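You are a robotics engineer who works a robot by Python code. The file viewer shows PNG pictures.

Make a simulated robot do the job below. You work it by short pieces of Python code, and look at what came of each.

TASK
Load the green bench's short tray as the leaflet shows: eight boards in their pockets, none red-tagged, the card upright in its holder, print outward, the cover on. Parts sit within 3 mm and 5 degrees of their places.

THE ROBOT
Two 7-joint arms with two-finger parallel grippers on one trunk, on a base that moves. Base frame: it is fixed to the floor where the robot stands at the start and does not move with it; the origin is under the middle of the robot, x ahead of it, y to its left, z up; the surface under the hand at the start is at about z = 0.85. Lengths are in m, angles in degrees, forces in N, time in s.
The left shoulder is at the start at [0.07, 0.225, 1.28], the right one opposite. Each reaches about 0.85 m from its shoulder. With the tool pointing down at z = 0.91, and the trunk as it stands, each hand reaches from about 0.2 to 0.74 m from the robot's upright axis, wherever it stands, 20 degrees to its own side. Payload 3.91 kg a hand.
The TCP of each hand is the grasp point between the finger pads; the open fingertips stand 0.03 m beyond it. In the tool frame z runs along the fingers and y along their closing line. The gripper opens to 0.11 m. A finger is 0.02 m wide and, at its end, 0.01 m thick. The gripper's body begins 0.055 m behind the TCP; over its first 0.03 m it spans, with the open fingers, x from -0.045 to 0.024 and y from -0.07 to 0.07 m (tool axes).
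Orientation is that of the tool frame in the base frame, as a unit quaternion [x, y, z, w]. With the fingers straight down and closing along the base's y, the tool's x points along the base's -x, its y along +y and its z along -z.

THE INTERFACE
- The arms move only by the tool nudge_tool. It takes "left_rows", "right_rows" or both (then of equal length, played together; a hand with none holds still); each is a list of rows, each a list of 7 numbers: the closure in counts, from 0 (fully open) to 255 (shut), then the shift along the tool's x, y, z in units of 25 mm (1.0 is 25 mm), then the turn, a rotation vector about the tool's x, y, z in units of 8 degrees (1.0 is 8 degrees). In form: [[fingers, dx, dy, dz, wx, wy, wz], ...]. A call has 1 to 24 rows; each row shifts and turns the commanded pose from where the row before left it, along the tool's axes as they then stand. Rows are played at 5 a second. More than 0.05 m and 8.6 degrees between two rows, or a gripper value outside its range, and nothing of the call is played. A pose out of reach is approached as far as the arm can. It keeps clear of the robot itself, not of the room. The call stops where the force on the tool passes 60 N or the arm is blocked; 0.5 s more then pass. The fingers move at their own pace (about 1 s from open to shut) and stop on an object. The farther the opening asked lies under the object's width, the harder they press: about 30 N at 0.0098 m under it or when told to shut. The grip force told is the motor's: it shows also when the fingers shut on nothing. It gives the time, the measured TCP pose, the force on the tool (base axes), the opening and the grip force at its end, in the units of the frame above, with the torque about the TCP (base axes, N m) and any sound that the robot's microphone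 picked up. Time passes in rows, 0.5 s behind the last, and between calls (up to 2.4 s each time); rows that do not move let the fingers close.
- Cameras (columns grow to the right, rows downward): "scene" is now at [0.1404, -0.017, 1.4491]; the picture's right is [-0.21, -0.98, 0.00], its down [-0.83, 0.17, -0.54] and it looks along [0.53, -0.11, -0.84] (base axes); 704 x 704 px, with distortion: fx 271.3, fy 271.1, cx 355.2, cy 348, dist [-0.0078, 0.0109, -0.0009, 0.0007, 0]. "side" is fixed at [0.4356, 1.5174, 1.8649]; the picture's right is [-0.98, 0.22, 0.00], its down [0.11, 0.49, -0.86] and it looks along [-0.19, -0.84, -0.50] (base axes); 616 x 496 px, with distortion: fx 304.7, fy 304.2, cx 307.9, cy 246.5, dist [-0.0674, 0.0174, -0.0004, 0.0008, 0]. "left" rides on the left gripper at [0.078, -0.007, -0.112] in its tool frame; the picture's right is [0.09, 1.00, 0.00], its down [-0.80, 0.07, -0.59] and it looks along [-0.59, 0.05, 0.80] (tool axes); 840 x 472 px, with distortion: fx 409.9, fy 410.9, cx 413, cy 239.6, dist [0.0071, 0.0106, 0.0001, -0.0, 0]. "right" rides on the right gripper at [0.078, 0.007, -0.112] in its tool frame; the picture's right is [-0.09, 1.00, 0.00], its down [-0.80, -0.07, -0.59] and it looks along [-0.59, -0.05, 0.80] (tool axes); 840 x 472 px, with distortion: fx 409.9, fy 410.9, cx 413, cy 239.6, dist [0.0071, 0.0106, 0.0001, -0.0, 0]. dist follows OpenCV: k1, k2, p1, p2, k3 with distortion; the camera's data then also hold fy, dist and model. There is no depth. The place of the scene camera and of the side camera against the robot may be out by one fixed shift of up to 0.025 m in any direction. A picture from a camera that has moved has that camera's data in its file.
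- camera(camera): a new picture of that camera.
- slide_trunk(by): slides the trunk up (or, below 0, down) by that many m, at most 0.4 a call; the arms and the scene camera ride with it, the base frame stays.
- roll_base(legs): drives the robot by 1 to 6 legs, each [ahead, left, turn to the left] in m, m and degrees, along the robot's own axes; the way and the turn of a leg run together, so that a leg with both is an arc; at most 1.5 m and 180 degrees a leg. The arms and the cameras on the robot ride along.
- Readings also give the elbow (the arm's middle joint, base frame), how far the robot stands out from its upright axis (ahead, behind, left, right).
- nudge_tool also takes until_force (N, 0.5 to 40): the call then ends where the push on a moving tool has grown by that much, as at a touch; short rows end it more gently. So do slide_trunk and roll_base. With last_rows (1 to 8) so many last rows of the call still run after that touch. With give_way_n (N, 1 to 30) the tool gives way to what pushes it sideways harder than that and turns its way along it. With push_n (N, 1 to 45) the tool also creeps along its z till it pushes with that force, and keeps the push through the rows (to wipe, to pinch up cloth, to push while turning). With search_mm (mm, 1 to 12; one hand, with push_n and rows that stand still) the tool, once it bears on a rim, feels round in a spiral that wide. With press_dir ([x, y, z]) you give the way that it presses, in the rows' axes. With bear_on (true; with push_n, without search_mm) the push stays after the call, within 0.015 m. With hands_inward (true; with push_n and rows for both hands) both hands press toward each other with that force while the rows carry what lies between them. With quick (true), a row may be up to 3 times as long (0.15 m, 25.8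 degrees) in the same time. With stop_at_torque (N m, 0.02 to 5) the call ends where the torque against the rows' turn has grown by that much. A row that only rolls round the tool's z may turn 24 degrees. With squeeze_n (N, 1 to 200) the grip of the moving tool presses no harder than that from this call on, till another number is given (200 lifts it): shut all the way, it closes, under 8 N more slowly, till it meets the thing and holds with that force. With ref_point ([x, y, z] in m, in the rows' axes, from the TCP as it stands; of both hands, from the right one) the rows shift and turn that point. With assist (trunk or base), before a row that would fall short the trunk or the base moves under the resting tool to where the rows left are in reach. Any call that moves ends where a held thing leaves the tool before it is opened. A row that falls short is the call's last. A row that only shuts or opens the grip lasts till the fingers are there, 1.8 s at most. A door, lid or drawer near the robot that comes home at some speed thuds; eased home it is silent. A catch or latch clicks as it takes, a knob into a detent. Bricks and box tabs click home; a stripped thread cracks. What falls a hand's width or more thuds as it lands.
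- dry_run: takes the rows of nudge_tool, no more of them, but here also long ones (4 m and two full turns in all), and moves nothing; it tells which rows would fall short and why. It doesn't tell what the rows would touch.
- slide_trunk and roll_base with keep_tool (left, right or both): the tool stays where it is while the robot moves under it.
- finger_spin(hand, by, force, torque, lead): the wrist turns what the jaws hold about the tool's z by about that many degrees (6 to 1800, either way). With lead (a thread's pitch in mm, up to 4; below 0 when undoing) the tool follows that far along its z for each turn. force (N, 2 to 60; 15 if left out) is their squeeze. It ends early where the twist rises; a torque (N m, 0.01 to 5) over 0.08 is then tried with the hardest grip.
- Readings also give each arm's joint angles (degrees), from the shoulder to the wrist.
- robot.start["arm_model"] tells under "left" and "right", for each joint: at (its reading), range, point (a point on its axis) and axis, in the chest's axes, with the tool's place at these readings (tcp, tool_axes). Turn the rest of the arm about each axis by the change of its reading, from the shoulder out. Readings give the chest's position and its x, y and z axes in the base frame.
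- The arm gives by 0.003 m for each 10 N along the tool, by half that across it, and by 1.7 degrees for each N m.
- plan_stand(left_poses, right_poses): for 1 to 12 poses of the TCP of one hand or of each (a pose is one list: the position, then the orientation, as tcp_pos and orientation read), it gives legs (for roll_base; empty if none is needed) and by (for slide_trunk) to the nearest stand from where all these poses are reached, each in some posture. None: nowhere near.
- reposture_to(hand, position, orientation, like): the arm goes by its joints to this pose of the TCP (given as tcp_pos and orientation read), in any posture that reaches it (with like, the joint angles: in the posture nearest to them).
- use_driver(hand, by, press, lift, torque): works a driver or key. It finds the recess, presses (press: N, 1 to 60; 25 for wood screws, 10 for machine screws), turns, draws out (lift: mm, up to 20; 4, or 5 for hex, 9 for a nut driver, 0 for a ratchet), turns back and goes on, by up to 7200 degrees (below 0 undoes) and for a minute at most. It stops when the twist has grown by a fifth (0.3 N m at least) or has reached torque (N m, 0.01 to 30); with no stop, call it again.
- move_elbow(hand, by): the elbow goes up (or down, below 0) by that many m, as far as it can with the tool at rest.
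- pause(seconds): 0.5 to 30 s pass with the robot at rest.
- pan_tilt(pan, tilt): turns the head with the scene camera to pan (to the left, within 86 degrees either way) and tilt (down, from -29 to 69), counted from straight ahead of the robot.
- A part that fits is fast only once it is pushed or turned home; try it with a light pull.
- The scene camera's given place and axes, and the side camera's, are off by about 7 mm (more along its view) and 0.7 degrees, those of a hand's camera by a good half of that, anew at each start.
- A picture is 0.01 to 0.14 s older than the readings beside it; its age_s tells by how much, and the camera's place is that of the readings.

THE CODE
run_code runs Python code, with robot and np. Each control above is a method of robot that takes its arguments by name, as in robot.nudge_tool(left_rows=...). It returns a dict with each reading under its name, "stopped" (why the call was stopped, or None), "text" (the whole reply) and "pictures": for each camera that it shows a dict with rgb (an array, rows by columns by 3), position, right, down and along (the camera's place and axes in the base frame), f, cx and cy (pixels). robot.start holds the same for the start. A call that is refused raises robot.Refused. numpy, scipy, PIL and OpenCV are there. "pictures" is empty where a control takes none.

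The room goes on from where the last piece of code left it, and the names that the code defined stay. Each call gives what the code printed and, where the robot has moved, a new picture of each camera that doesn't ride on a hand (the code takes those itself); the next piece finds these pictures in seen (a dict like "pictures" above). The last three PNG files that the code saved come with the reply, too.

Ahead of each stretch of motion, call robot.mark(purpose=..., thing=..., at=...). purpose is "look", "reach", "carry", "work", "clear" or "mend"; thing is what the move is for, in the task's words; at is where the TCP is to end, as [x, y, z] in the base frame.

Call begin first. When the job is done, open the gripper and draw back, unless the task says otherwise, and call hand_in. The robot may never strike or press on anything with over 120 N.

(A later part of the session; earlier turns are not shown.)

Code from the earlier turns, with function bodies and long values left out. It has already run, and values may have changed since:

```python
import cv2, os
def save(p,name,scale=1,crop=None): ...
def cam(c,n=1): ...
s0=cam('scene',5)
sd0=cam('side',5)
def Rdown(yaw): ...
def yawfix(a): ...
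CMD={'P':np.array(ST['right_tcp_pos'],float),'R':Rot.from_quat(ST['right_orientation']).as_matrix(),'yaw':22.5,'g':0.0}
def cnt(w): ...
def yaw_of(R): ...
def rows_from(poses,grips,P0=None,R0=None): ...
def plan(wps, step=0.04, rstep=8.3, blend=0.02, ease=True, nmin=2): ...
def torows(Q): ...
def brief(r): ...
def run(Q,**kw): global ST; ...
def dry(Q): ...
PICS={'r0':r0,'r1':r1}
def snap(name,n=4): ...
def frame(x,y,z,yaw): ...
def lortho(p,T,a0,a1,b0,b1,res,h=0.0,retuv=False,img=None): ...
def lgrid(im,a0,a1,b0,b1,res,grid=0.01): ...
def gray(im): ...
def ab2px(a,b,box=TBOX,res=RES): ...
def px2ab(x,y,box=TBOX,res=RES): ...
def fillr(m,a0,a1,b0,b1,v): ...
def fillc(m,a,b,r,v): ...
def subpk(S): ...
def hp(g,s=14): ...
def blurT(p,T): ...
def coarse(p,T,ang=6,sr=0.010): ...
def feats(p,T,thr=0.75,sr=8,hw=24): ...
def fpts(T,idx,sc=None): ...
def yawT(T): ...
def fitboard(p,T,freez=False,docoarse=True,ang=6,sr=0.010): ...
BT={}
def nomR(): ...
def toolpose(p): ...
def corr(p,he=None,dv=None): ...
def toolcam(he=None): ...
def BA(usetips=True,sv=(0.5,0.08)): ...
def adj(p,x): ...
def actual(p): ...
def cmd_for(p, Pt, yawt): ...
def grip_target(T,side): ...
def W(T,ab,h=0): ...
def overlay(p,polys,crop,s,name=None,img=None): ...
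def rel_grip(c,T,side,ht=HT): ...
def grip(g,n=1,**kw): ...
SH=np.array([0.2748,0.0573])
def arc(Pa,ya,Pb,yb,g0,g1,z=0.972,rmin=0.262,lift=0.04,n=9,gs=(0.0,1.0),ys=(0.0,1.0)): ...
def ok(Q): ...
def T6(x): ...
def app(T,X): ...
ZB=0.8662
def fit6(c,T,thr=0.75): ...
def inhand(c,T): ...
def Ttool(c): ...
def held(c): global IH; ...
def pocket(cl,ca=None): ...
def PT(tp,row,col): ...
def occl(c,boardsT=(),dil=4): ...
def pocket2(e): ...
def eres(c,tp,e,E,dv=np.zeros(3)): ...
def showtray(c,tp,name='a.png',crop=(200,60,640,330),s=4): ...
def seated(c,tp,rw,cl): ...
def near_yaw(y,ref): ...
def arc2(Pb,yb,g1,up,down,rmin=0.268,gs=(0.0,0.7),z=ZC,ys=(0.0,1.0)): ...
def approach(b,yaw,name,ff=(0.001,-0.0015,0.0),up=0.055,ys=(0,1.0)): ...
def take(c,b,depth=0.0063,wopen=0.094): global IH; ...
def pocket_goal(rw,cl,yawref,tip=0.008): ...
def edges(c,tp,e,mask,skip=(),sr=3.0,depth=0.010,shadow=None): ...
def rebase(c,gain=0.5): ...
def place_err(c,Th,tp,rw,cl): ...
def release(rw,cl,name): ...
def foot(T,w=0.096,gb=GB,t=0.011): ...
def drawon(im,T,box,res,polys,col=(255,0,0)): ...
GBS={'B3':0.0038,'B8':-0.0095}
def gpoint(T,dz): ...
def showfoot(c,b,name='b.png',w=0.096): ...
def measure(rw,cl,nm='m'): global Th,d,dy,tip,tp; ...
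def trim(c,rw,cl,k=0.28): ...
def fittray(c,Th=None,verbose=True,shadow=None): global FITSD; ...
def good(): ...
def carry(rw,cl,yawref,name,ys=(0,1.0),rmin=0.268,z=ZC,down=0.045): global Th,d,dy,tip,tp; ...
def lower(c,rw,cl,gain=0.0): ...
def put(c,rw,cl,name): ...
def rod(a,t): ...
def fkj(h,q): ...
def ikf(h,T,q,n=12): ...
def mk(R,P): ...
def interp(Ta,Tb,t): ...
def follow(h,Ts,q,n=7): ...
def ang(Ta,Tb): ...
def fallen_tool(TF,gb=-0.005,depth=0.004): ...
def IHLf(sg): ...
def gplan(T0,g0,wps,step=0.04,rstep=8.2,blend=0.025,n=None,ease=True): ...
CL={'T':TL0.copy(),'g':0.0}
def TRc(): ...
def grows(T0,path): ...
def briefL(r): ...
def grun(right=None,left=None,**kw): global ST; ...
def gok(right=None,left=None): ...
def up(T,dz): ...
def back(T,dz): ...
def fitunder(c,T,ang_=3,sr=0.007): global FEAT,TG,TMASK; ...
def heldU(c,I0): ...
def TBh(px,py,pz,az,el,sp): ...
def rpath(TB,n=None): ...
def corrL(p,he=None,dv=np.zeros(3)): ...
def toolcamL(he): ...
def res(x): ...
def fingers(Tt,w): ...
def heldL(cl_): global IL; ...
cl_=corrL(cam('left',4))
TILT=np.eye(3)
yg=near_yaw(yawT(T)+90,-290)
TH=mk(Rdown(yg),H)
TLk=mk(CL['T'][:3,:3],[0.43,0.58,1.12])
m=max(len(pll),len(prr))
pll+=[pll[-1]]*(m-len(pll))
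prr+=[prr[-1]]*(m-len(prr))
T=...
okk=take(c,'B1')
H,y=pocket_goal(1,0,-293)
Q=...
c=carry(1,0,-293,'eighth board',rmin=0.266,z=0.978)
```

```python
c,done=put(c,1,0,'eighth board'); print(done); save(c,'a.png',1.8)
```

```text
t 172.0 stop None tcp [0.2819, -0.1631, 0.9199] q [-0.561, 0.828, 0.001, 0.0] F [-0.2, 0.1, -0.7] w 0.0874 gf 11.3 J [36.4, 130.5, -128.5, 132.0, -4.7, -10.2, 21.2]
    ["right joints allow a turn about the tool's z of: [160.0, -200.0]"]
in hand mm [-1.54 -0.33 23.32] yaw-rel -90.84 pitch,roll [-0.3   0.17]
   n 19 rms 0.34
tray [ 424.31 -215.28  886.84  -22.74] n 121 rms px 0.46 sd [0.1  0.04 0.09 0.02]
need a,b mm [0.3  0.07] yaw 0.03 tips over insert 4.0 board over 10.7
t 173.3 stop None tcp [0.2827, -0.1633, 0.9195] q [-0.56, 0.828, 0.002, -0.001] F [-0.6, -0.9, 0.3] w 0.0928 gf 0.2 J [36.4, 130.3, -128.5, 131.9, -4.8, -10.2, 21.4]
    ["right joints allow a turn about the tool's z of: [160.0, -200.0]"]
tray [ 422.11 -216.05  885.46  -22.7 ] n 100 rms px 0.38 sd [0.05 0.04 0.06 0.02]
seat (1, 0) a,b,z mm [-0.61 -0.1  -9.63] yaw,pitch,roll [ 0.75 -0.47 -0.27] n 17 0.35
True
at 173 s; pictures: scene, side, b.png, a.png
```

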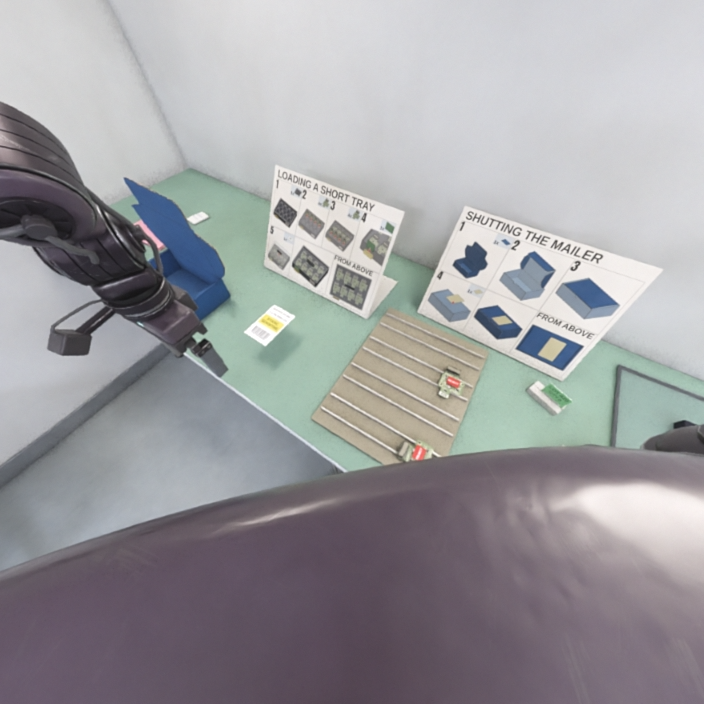

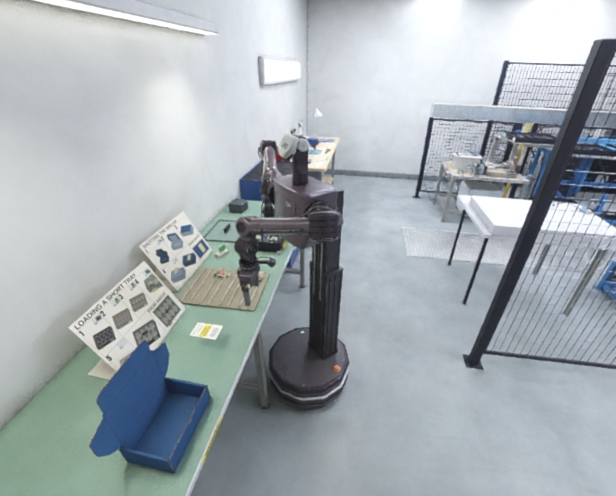

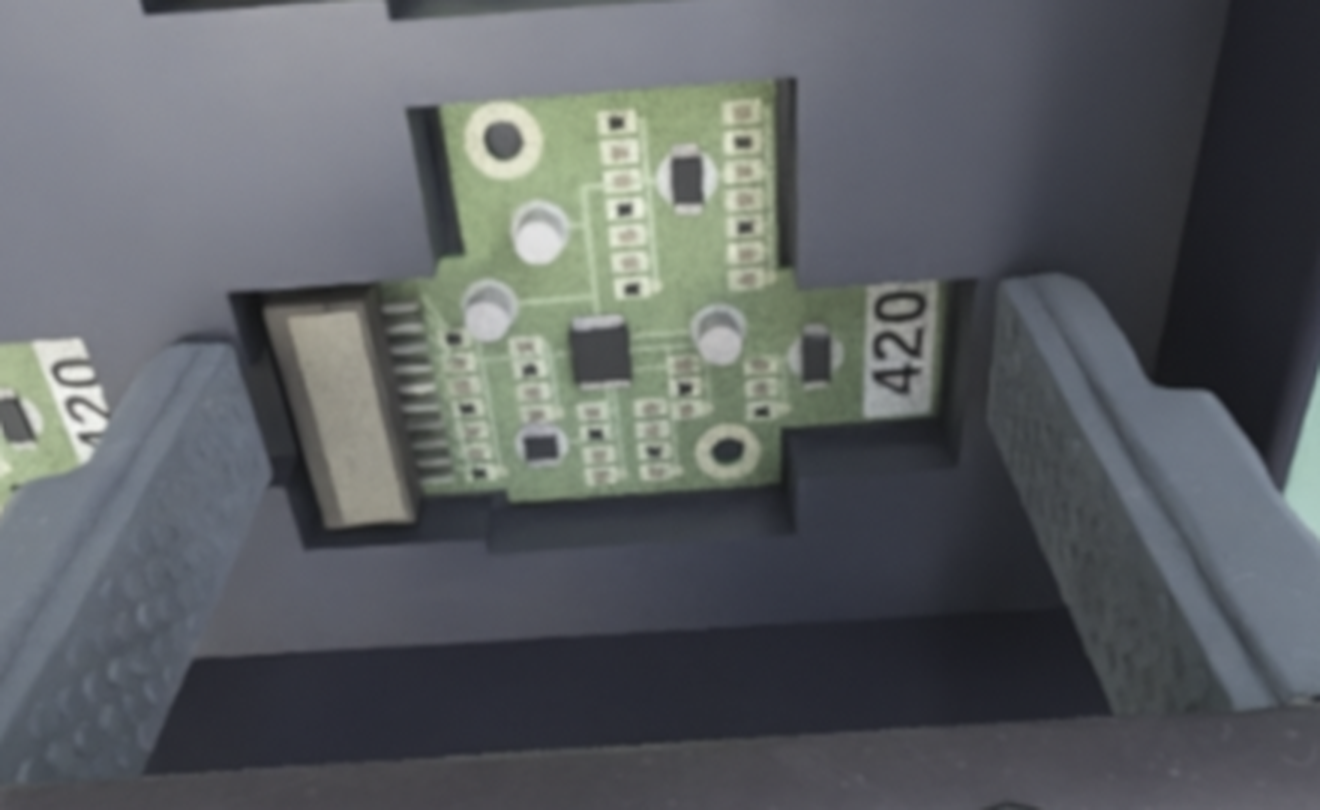

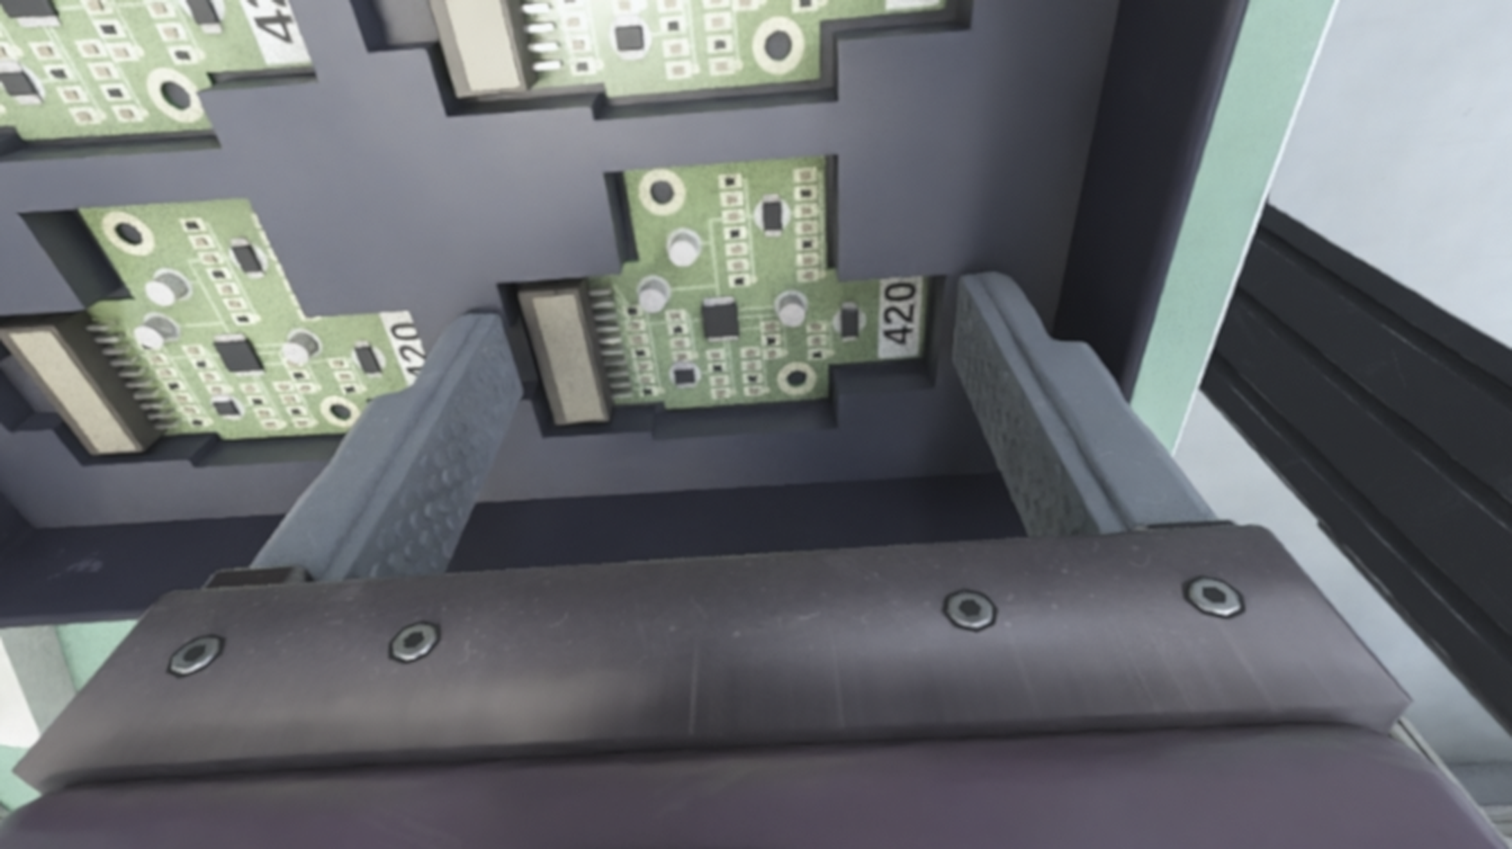

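```python
print(list(PICS.keys()))
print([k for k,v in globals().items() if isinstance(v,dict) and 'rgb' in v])
sd=cam('side',12); PICS['side_a']=sd
save(sd,'a.png',8,(225,205,305,265))
sc=cam('scene',12); PICS['scene_a']=sc
save(sc,'b.png',8,(255,160,415,325))
save(sc,'c.png',14,(515,370,585,425))
```

```text
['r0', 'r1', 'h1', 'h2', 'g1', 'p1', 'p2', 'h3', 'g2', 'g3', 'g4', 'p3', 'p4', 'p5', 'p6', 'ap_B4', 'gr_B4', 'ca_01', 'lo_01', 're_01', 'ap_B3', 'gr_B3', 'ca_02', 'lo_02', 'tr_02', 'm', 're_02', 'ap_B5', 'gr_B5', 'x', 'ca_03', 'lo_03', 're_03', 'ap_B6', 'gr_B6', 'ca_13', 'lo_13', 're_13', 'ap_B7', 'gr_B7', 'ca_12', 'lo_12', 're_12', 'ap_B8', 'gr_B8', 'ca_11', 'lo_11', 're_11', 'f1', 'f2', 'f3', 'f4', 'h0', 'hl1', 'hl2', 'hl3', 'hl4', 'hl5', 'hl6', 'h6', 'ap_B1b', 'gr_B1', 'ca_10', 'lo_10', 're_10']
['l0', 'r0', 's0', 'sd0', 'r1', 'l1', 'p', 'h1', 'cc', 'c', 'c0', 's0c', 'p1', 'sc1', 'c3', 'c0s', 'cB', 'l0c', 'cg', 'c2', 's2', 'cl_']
at 173 s; pictures: a.png, b.png, c.png
```

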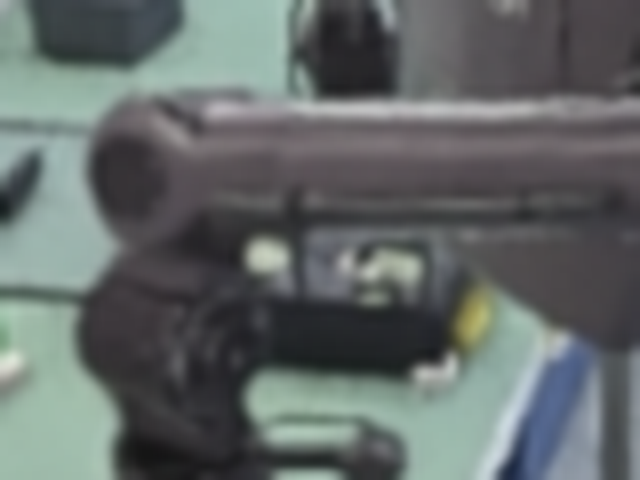

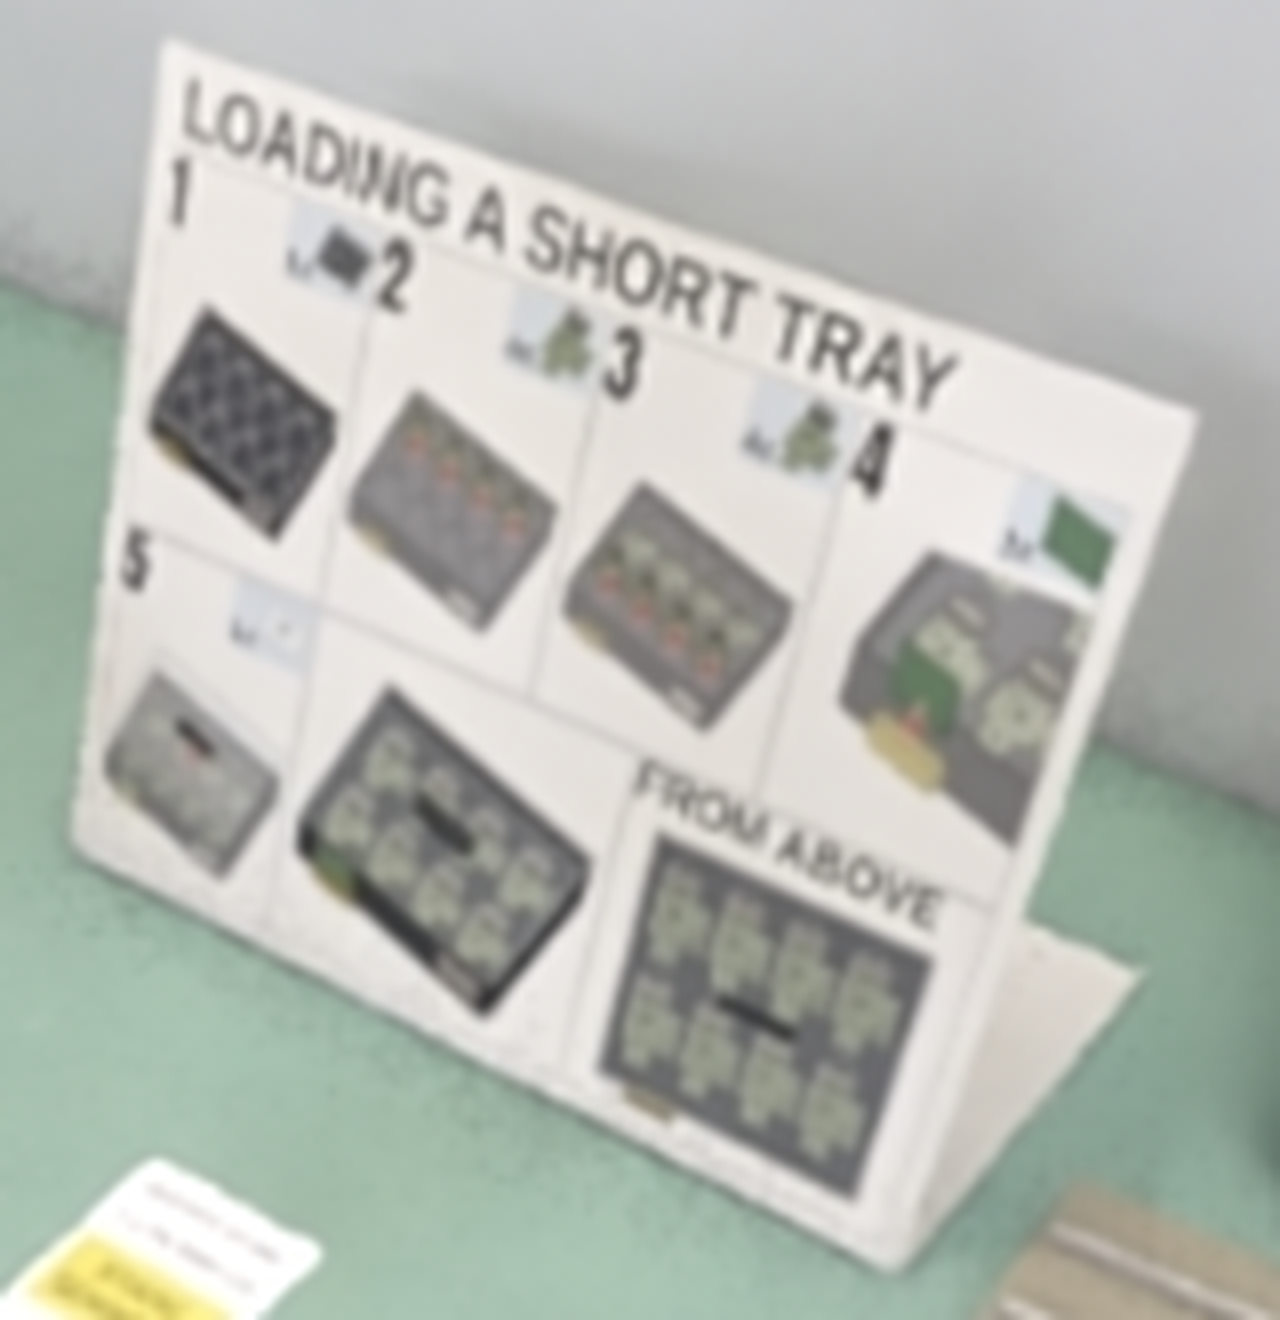

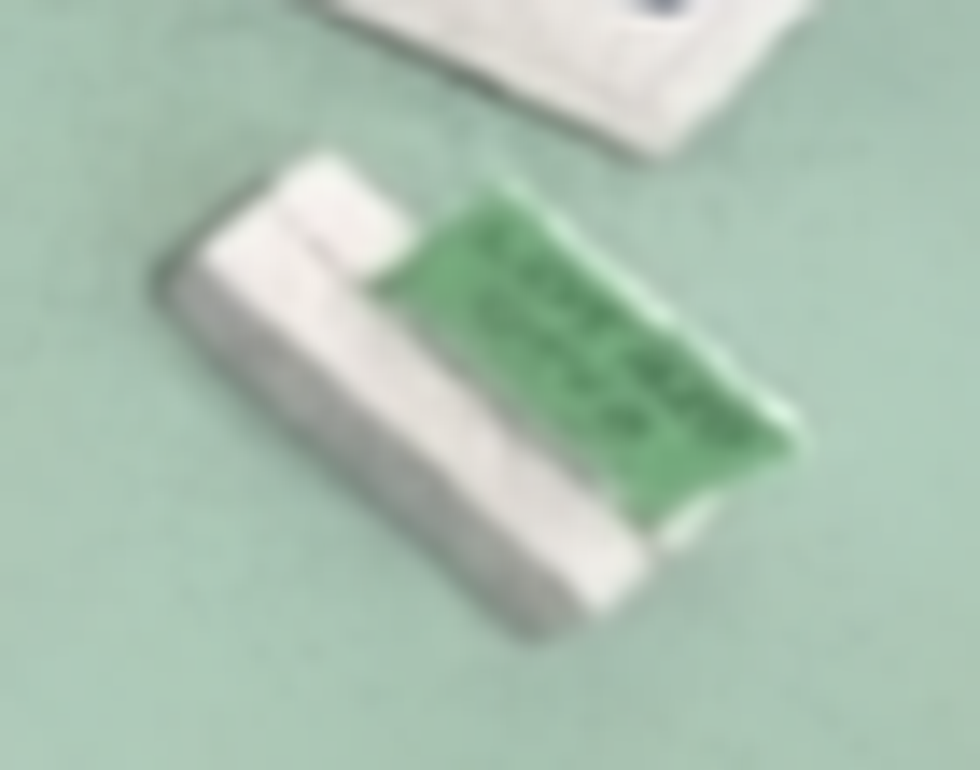

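```python
def sheet(names,name,cols=2,sc=1.0):
    ims=[]
    for n in names:
        p=PICS[n] if isinstance(n,str) and n in PICS else globals()[n]
        im=p['rgb'].copy(); cv2.putText(im,n,(10,30),0,1,(255,0,0),2); ims.append(im)
    while len(ims)%cols: ims.append(np.zeros_like(ims[0]))
    save(np.vstack([np.hstack(ims[i:i+cols]) for i in range(0,len(ims),cols)]),name,sc)
sheet(['p2','f1','f2','f4','r0','l0'],'a.png')
sheet(['r1','p1','ca_11','ca_12','ca_13','h0'],'b.png')
save(s0,'c.png',2)
```

```text
at 173 s; pictures: a.png, b.png, c.png
```

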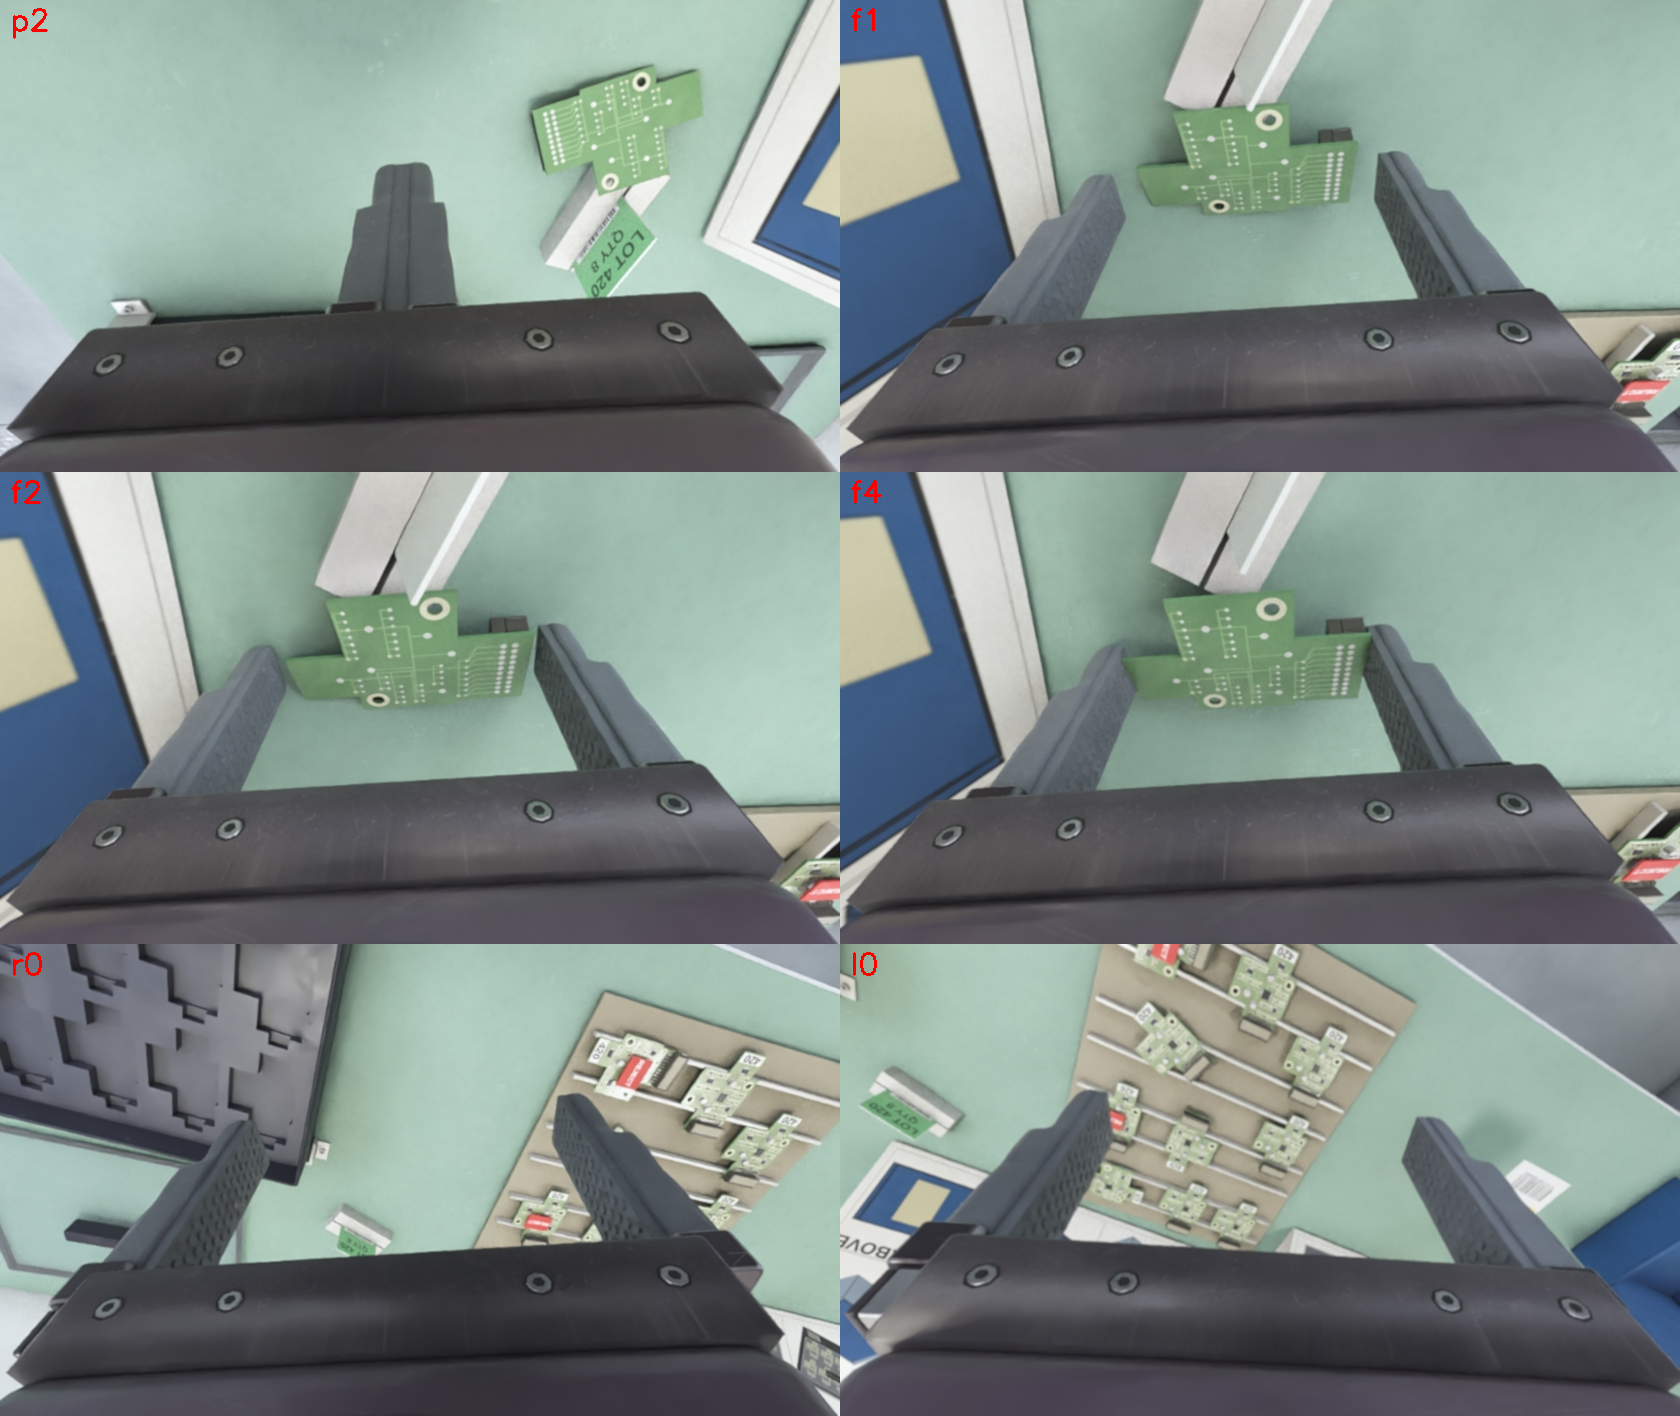

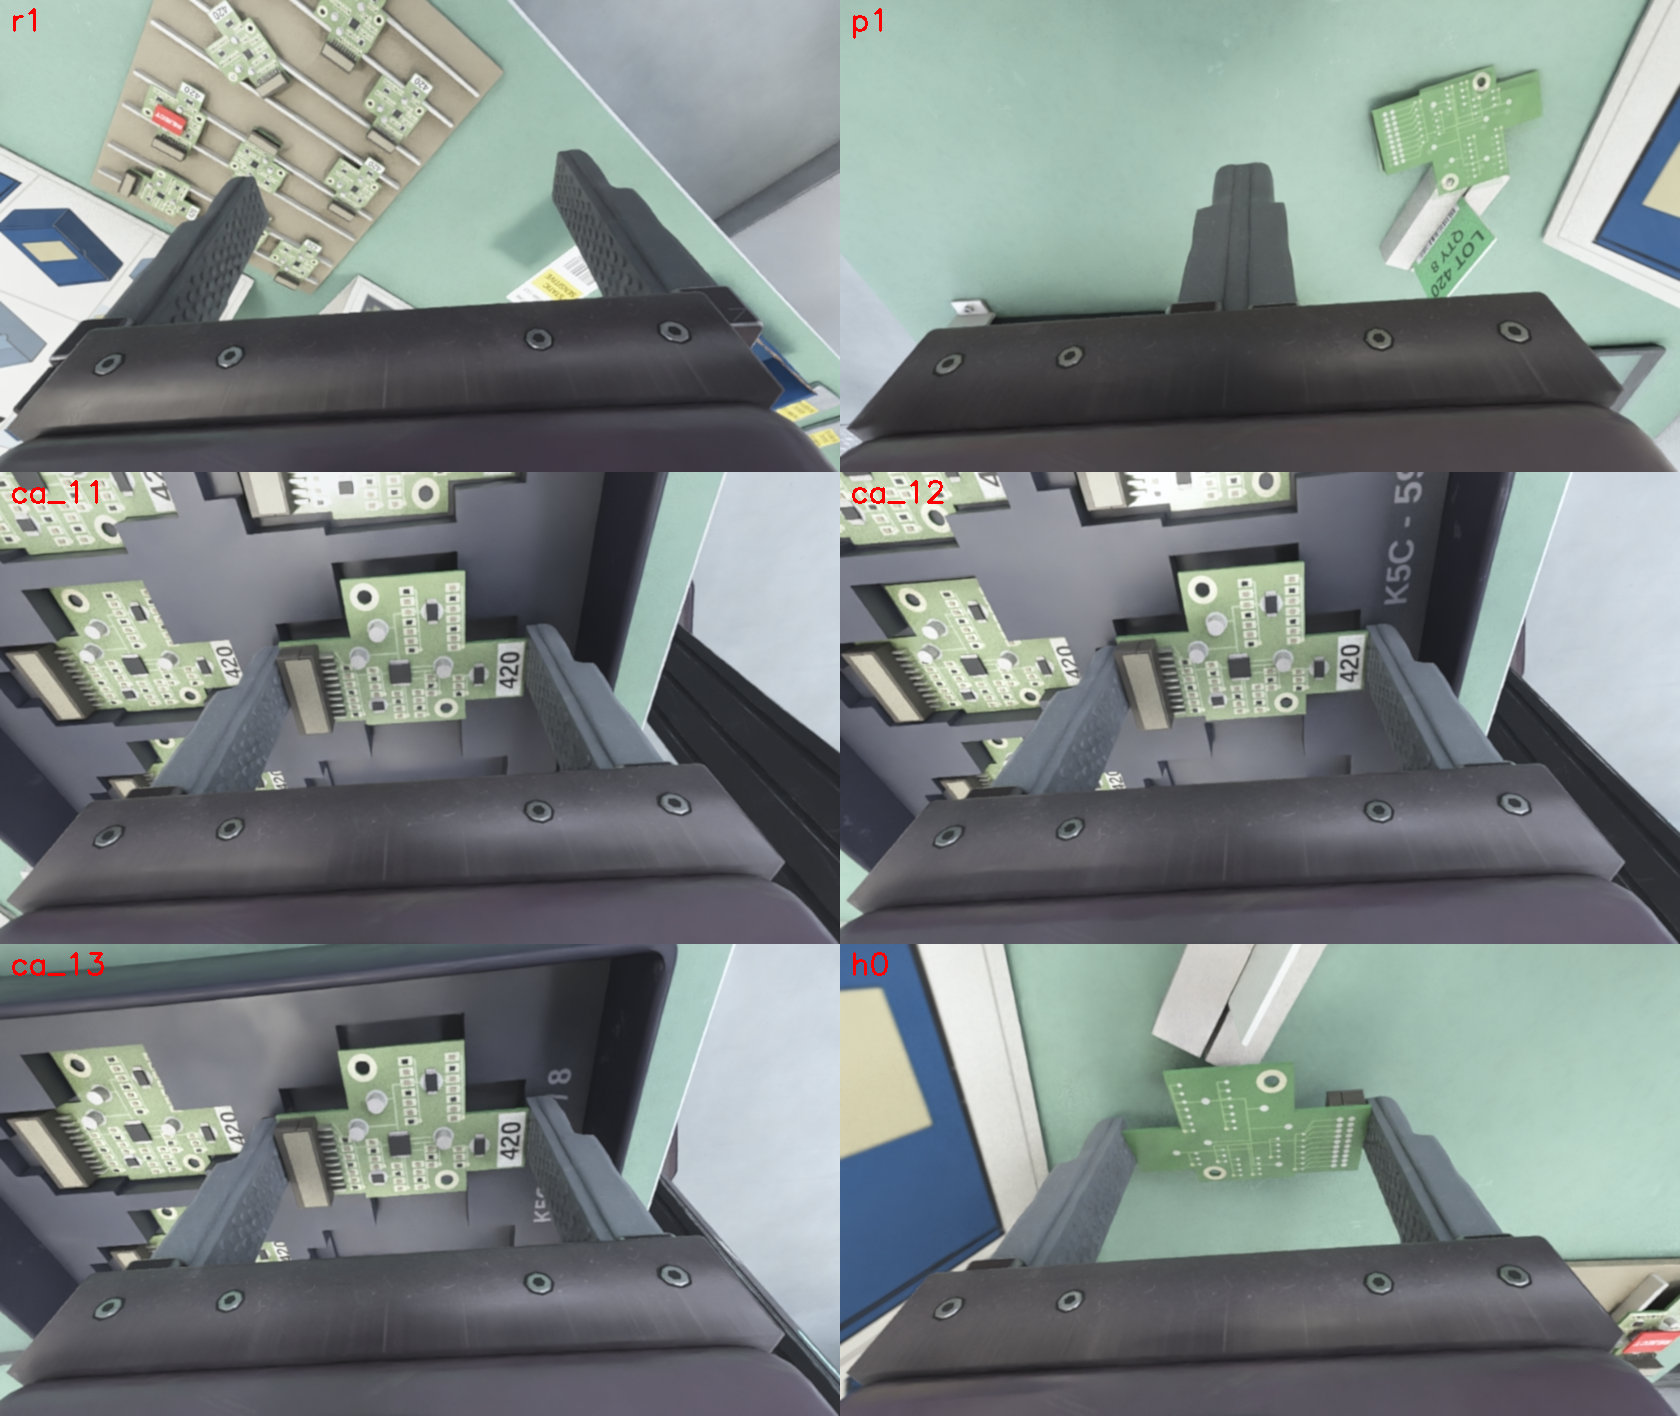

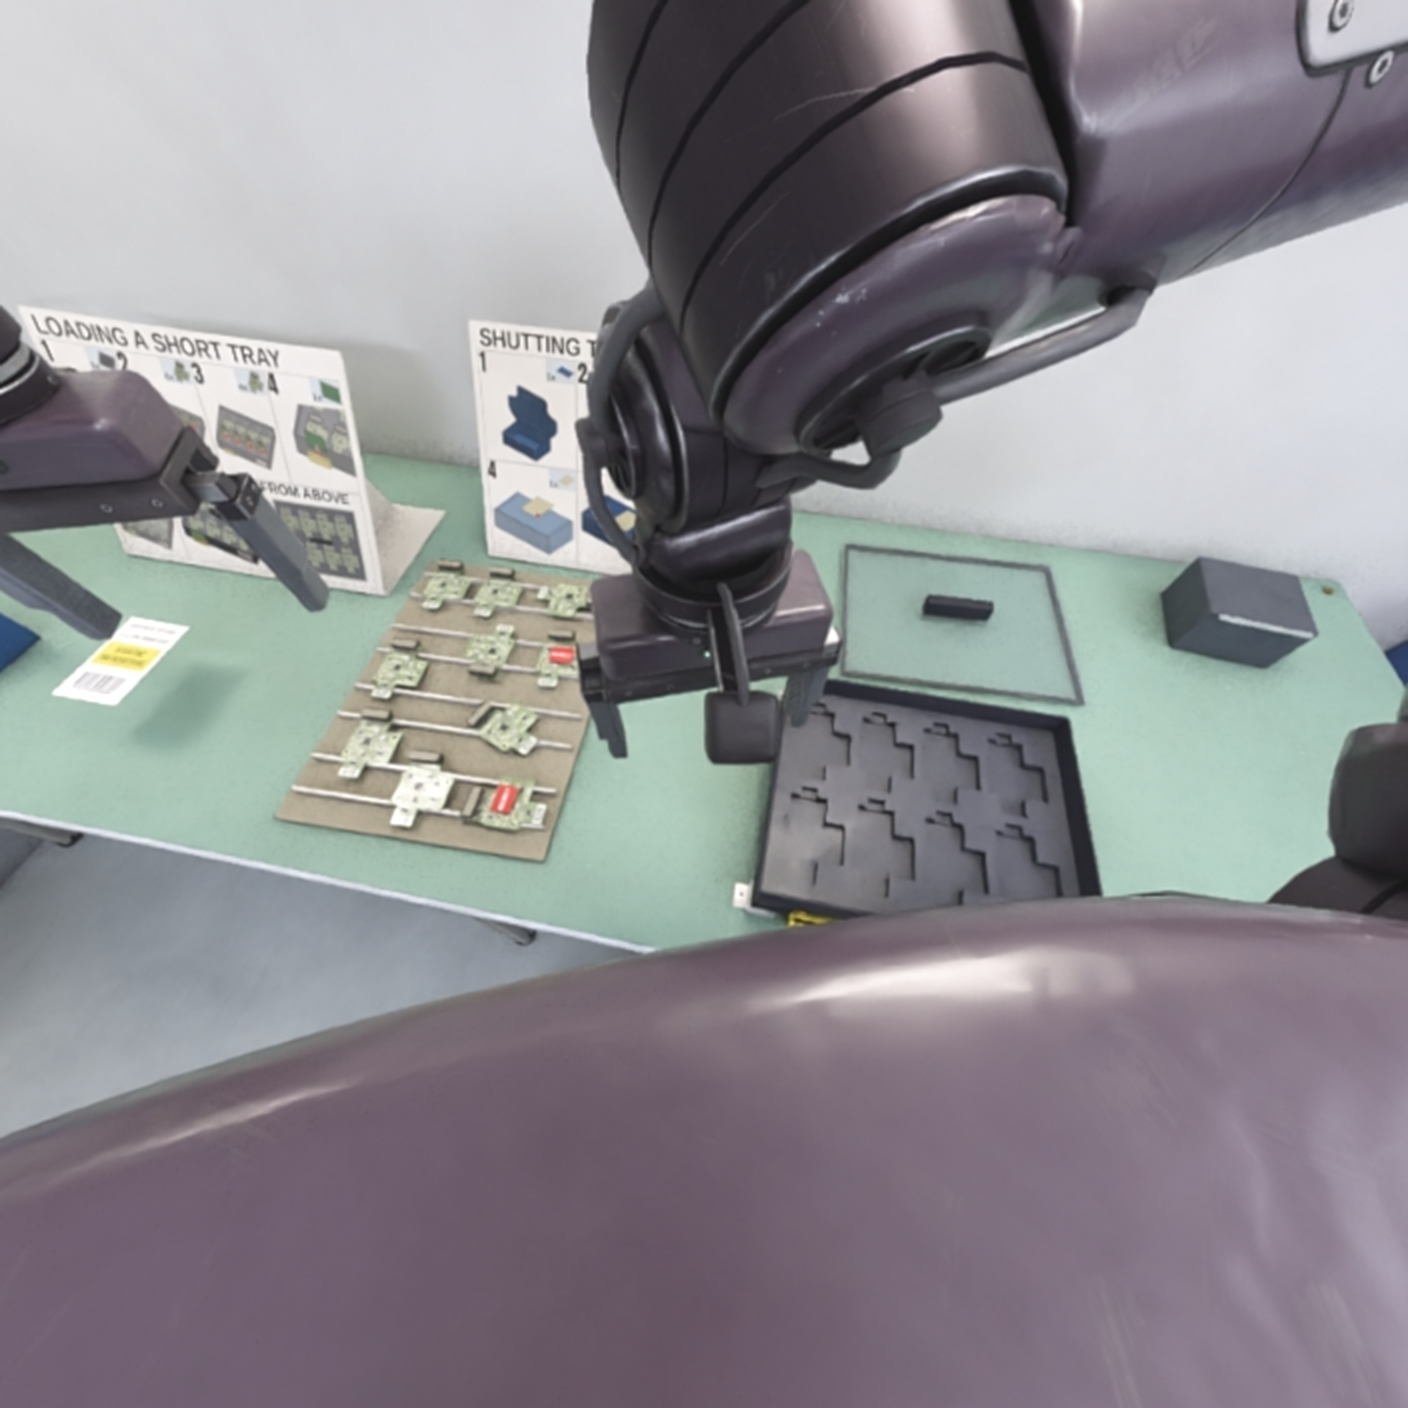

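```python
im=np.mean([PICS[k]['rgb'].astype(float) for k in ('h1','h2','h3')],0).astype(np.uint8)
save(PICS['h1'],'a.png',7,(0,170,220,400))
save(s0,'b.png',20,(360,425,440,480))
save(sd0,'c.png',14,(235,205,305,260))
```

```text
at 173 s; pictures: a.png, b.png, c.png
```

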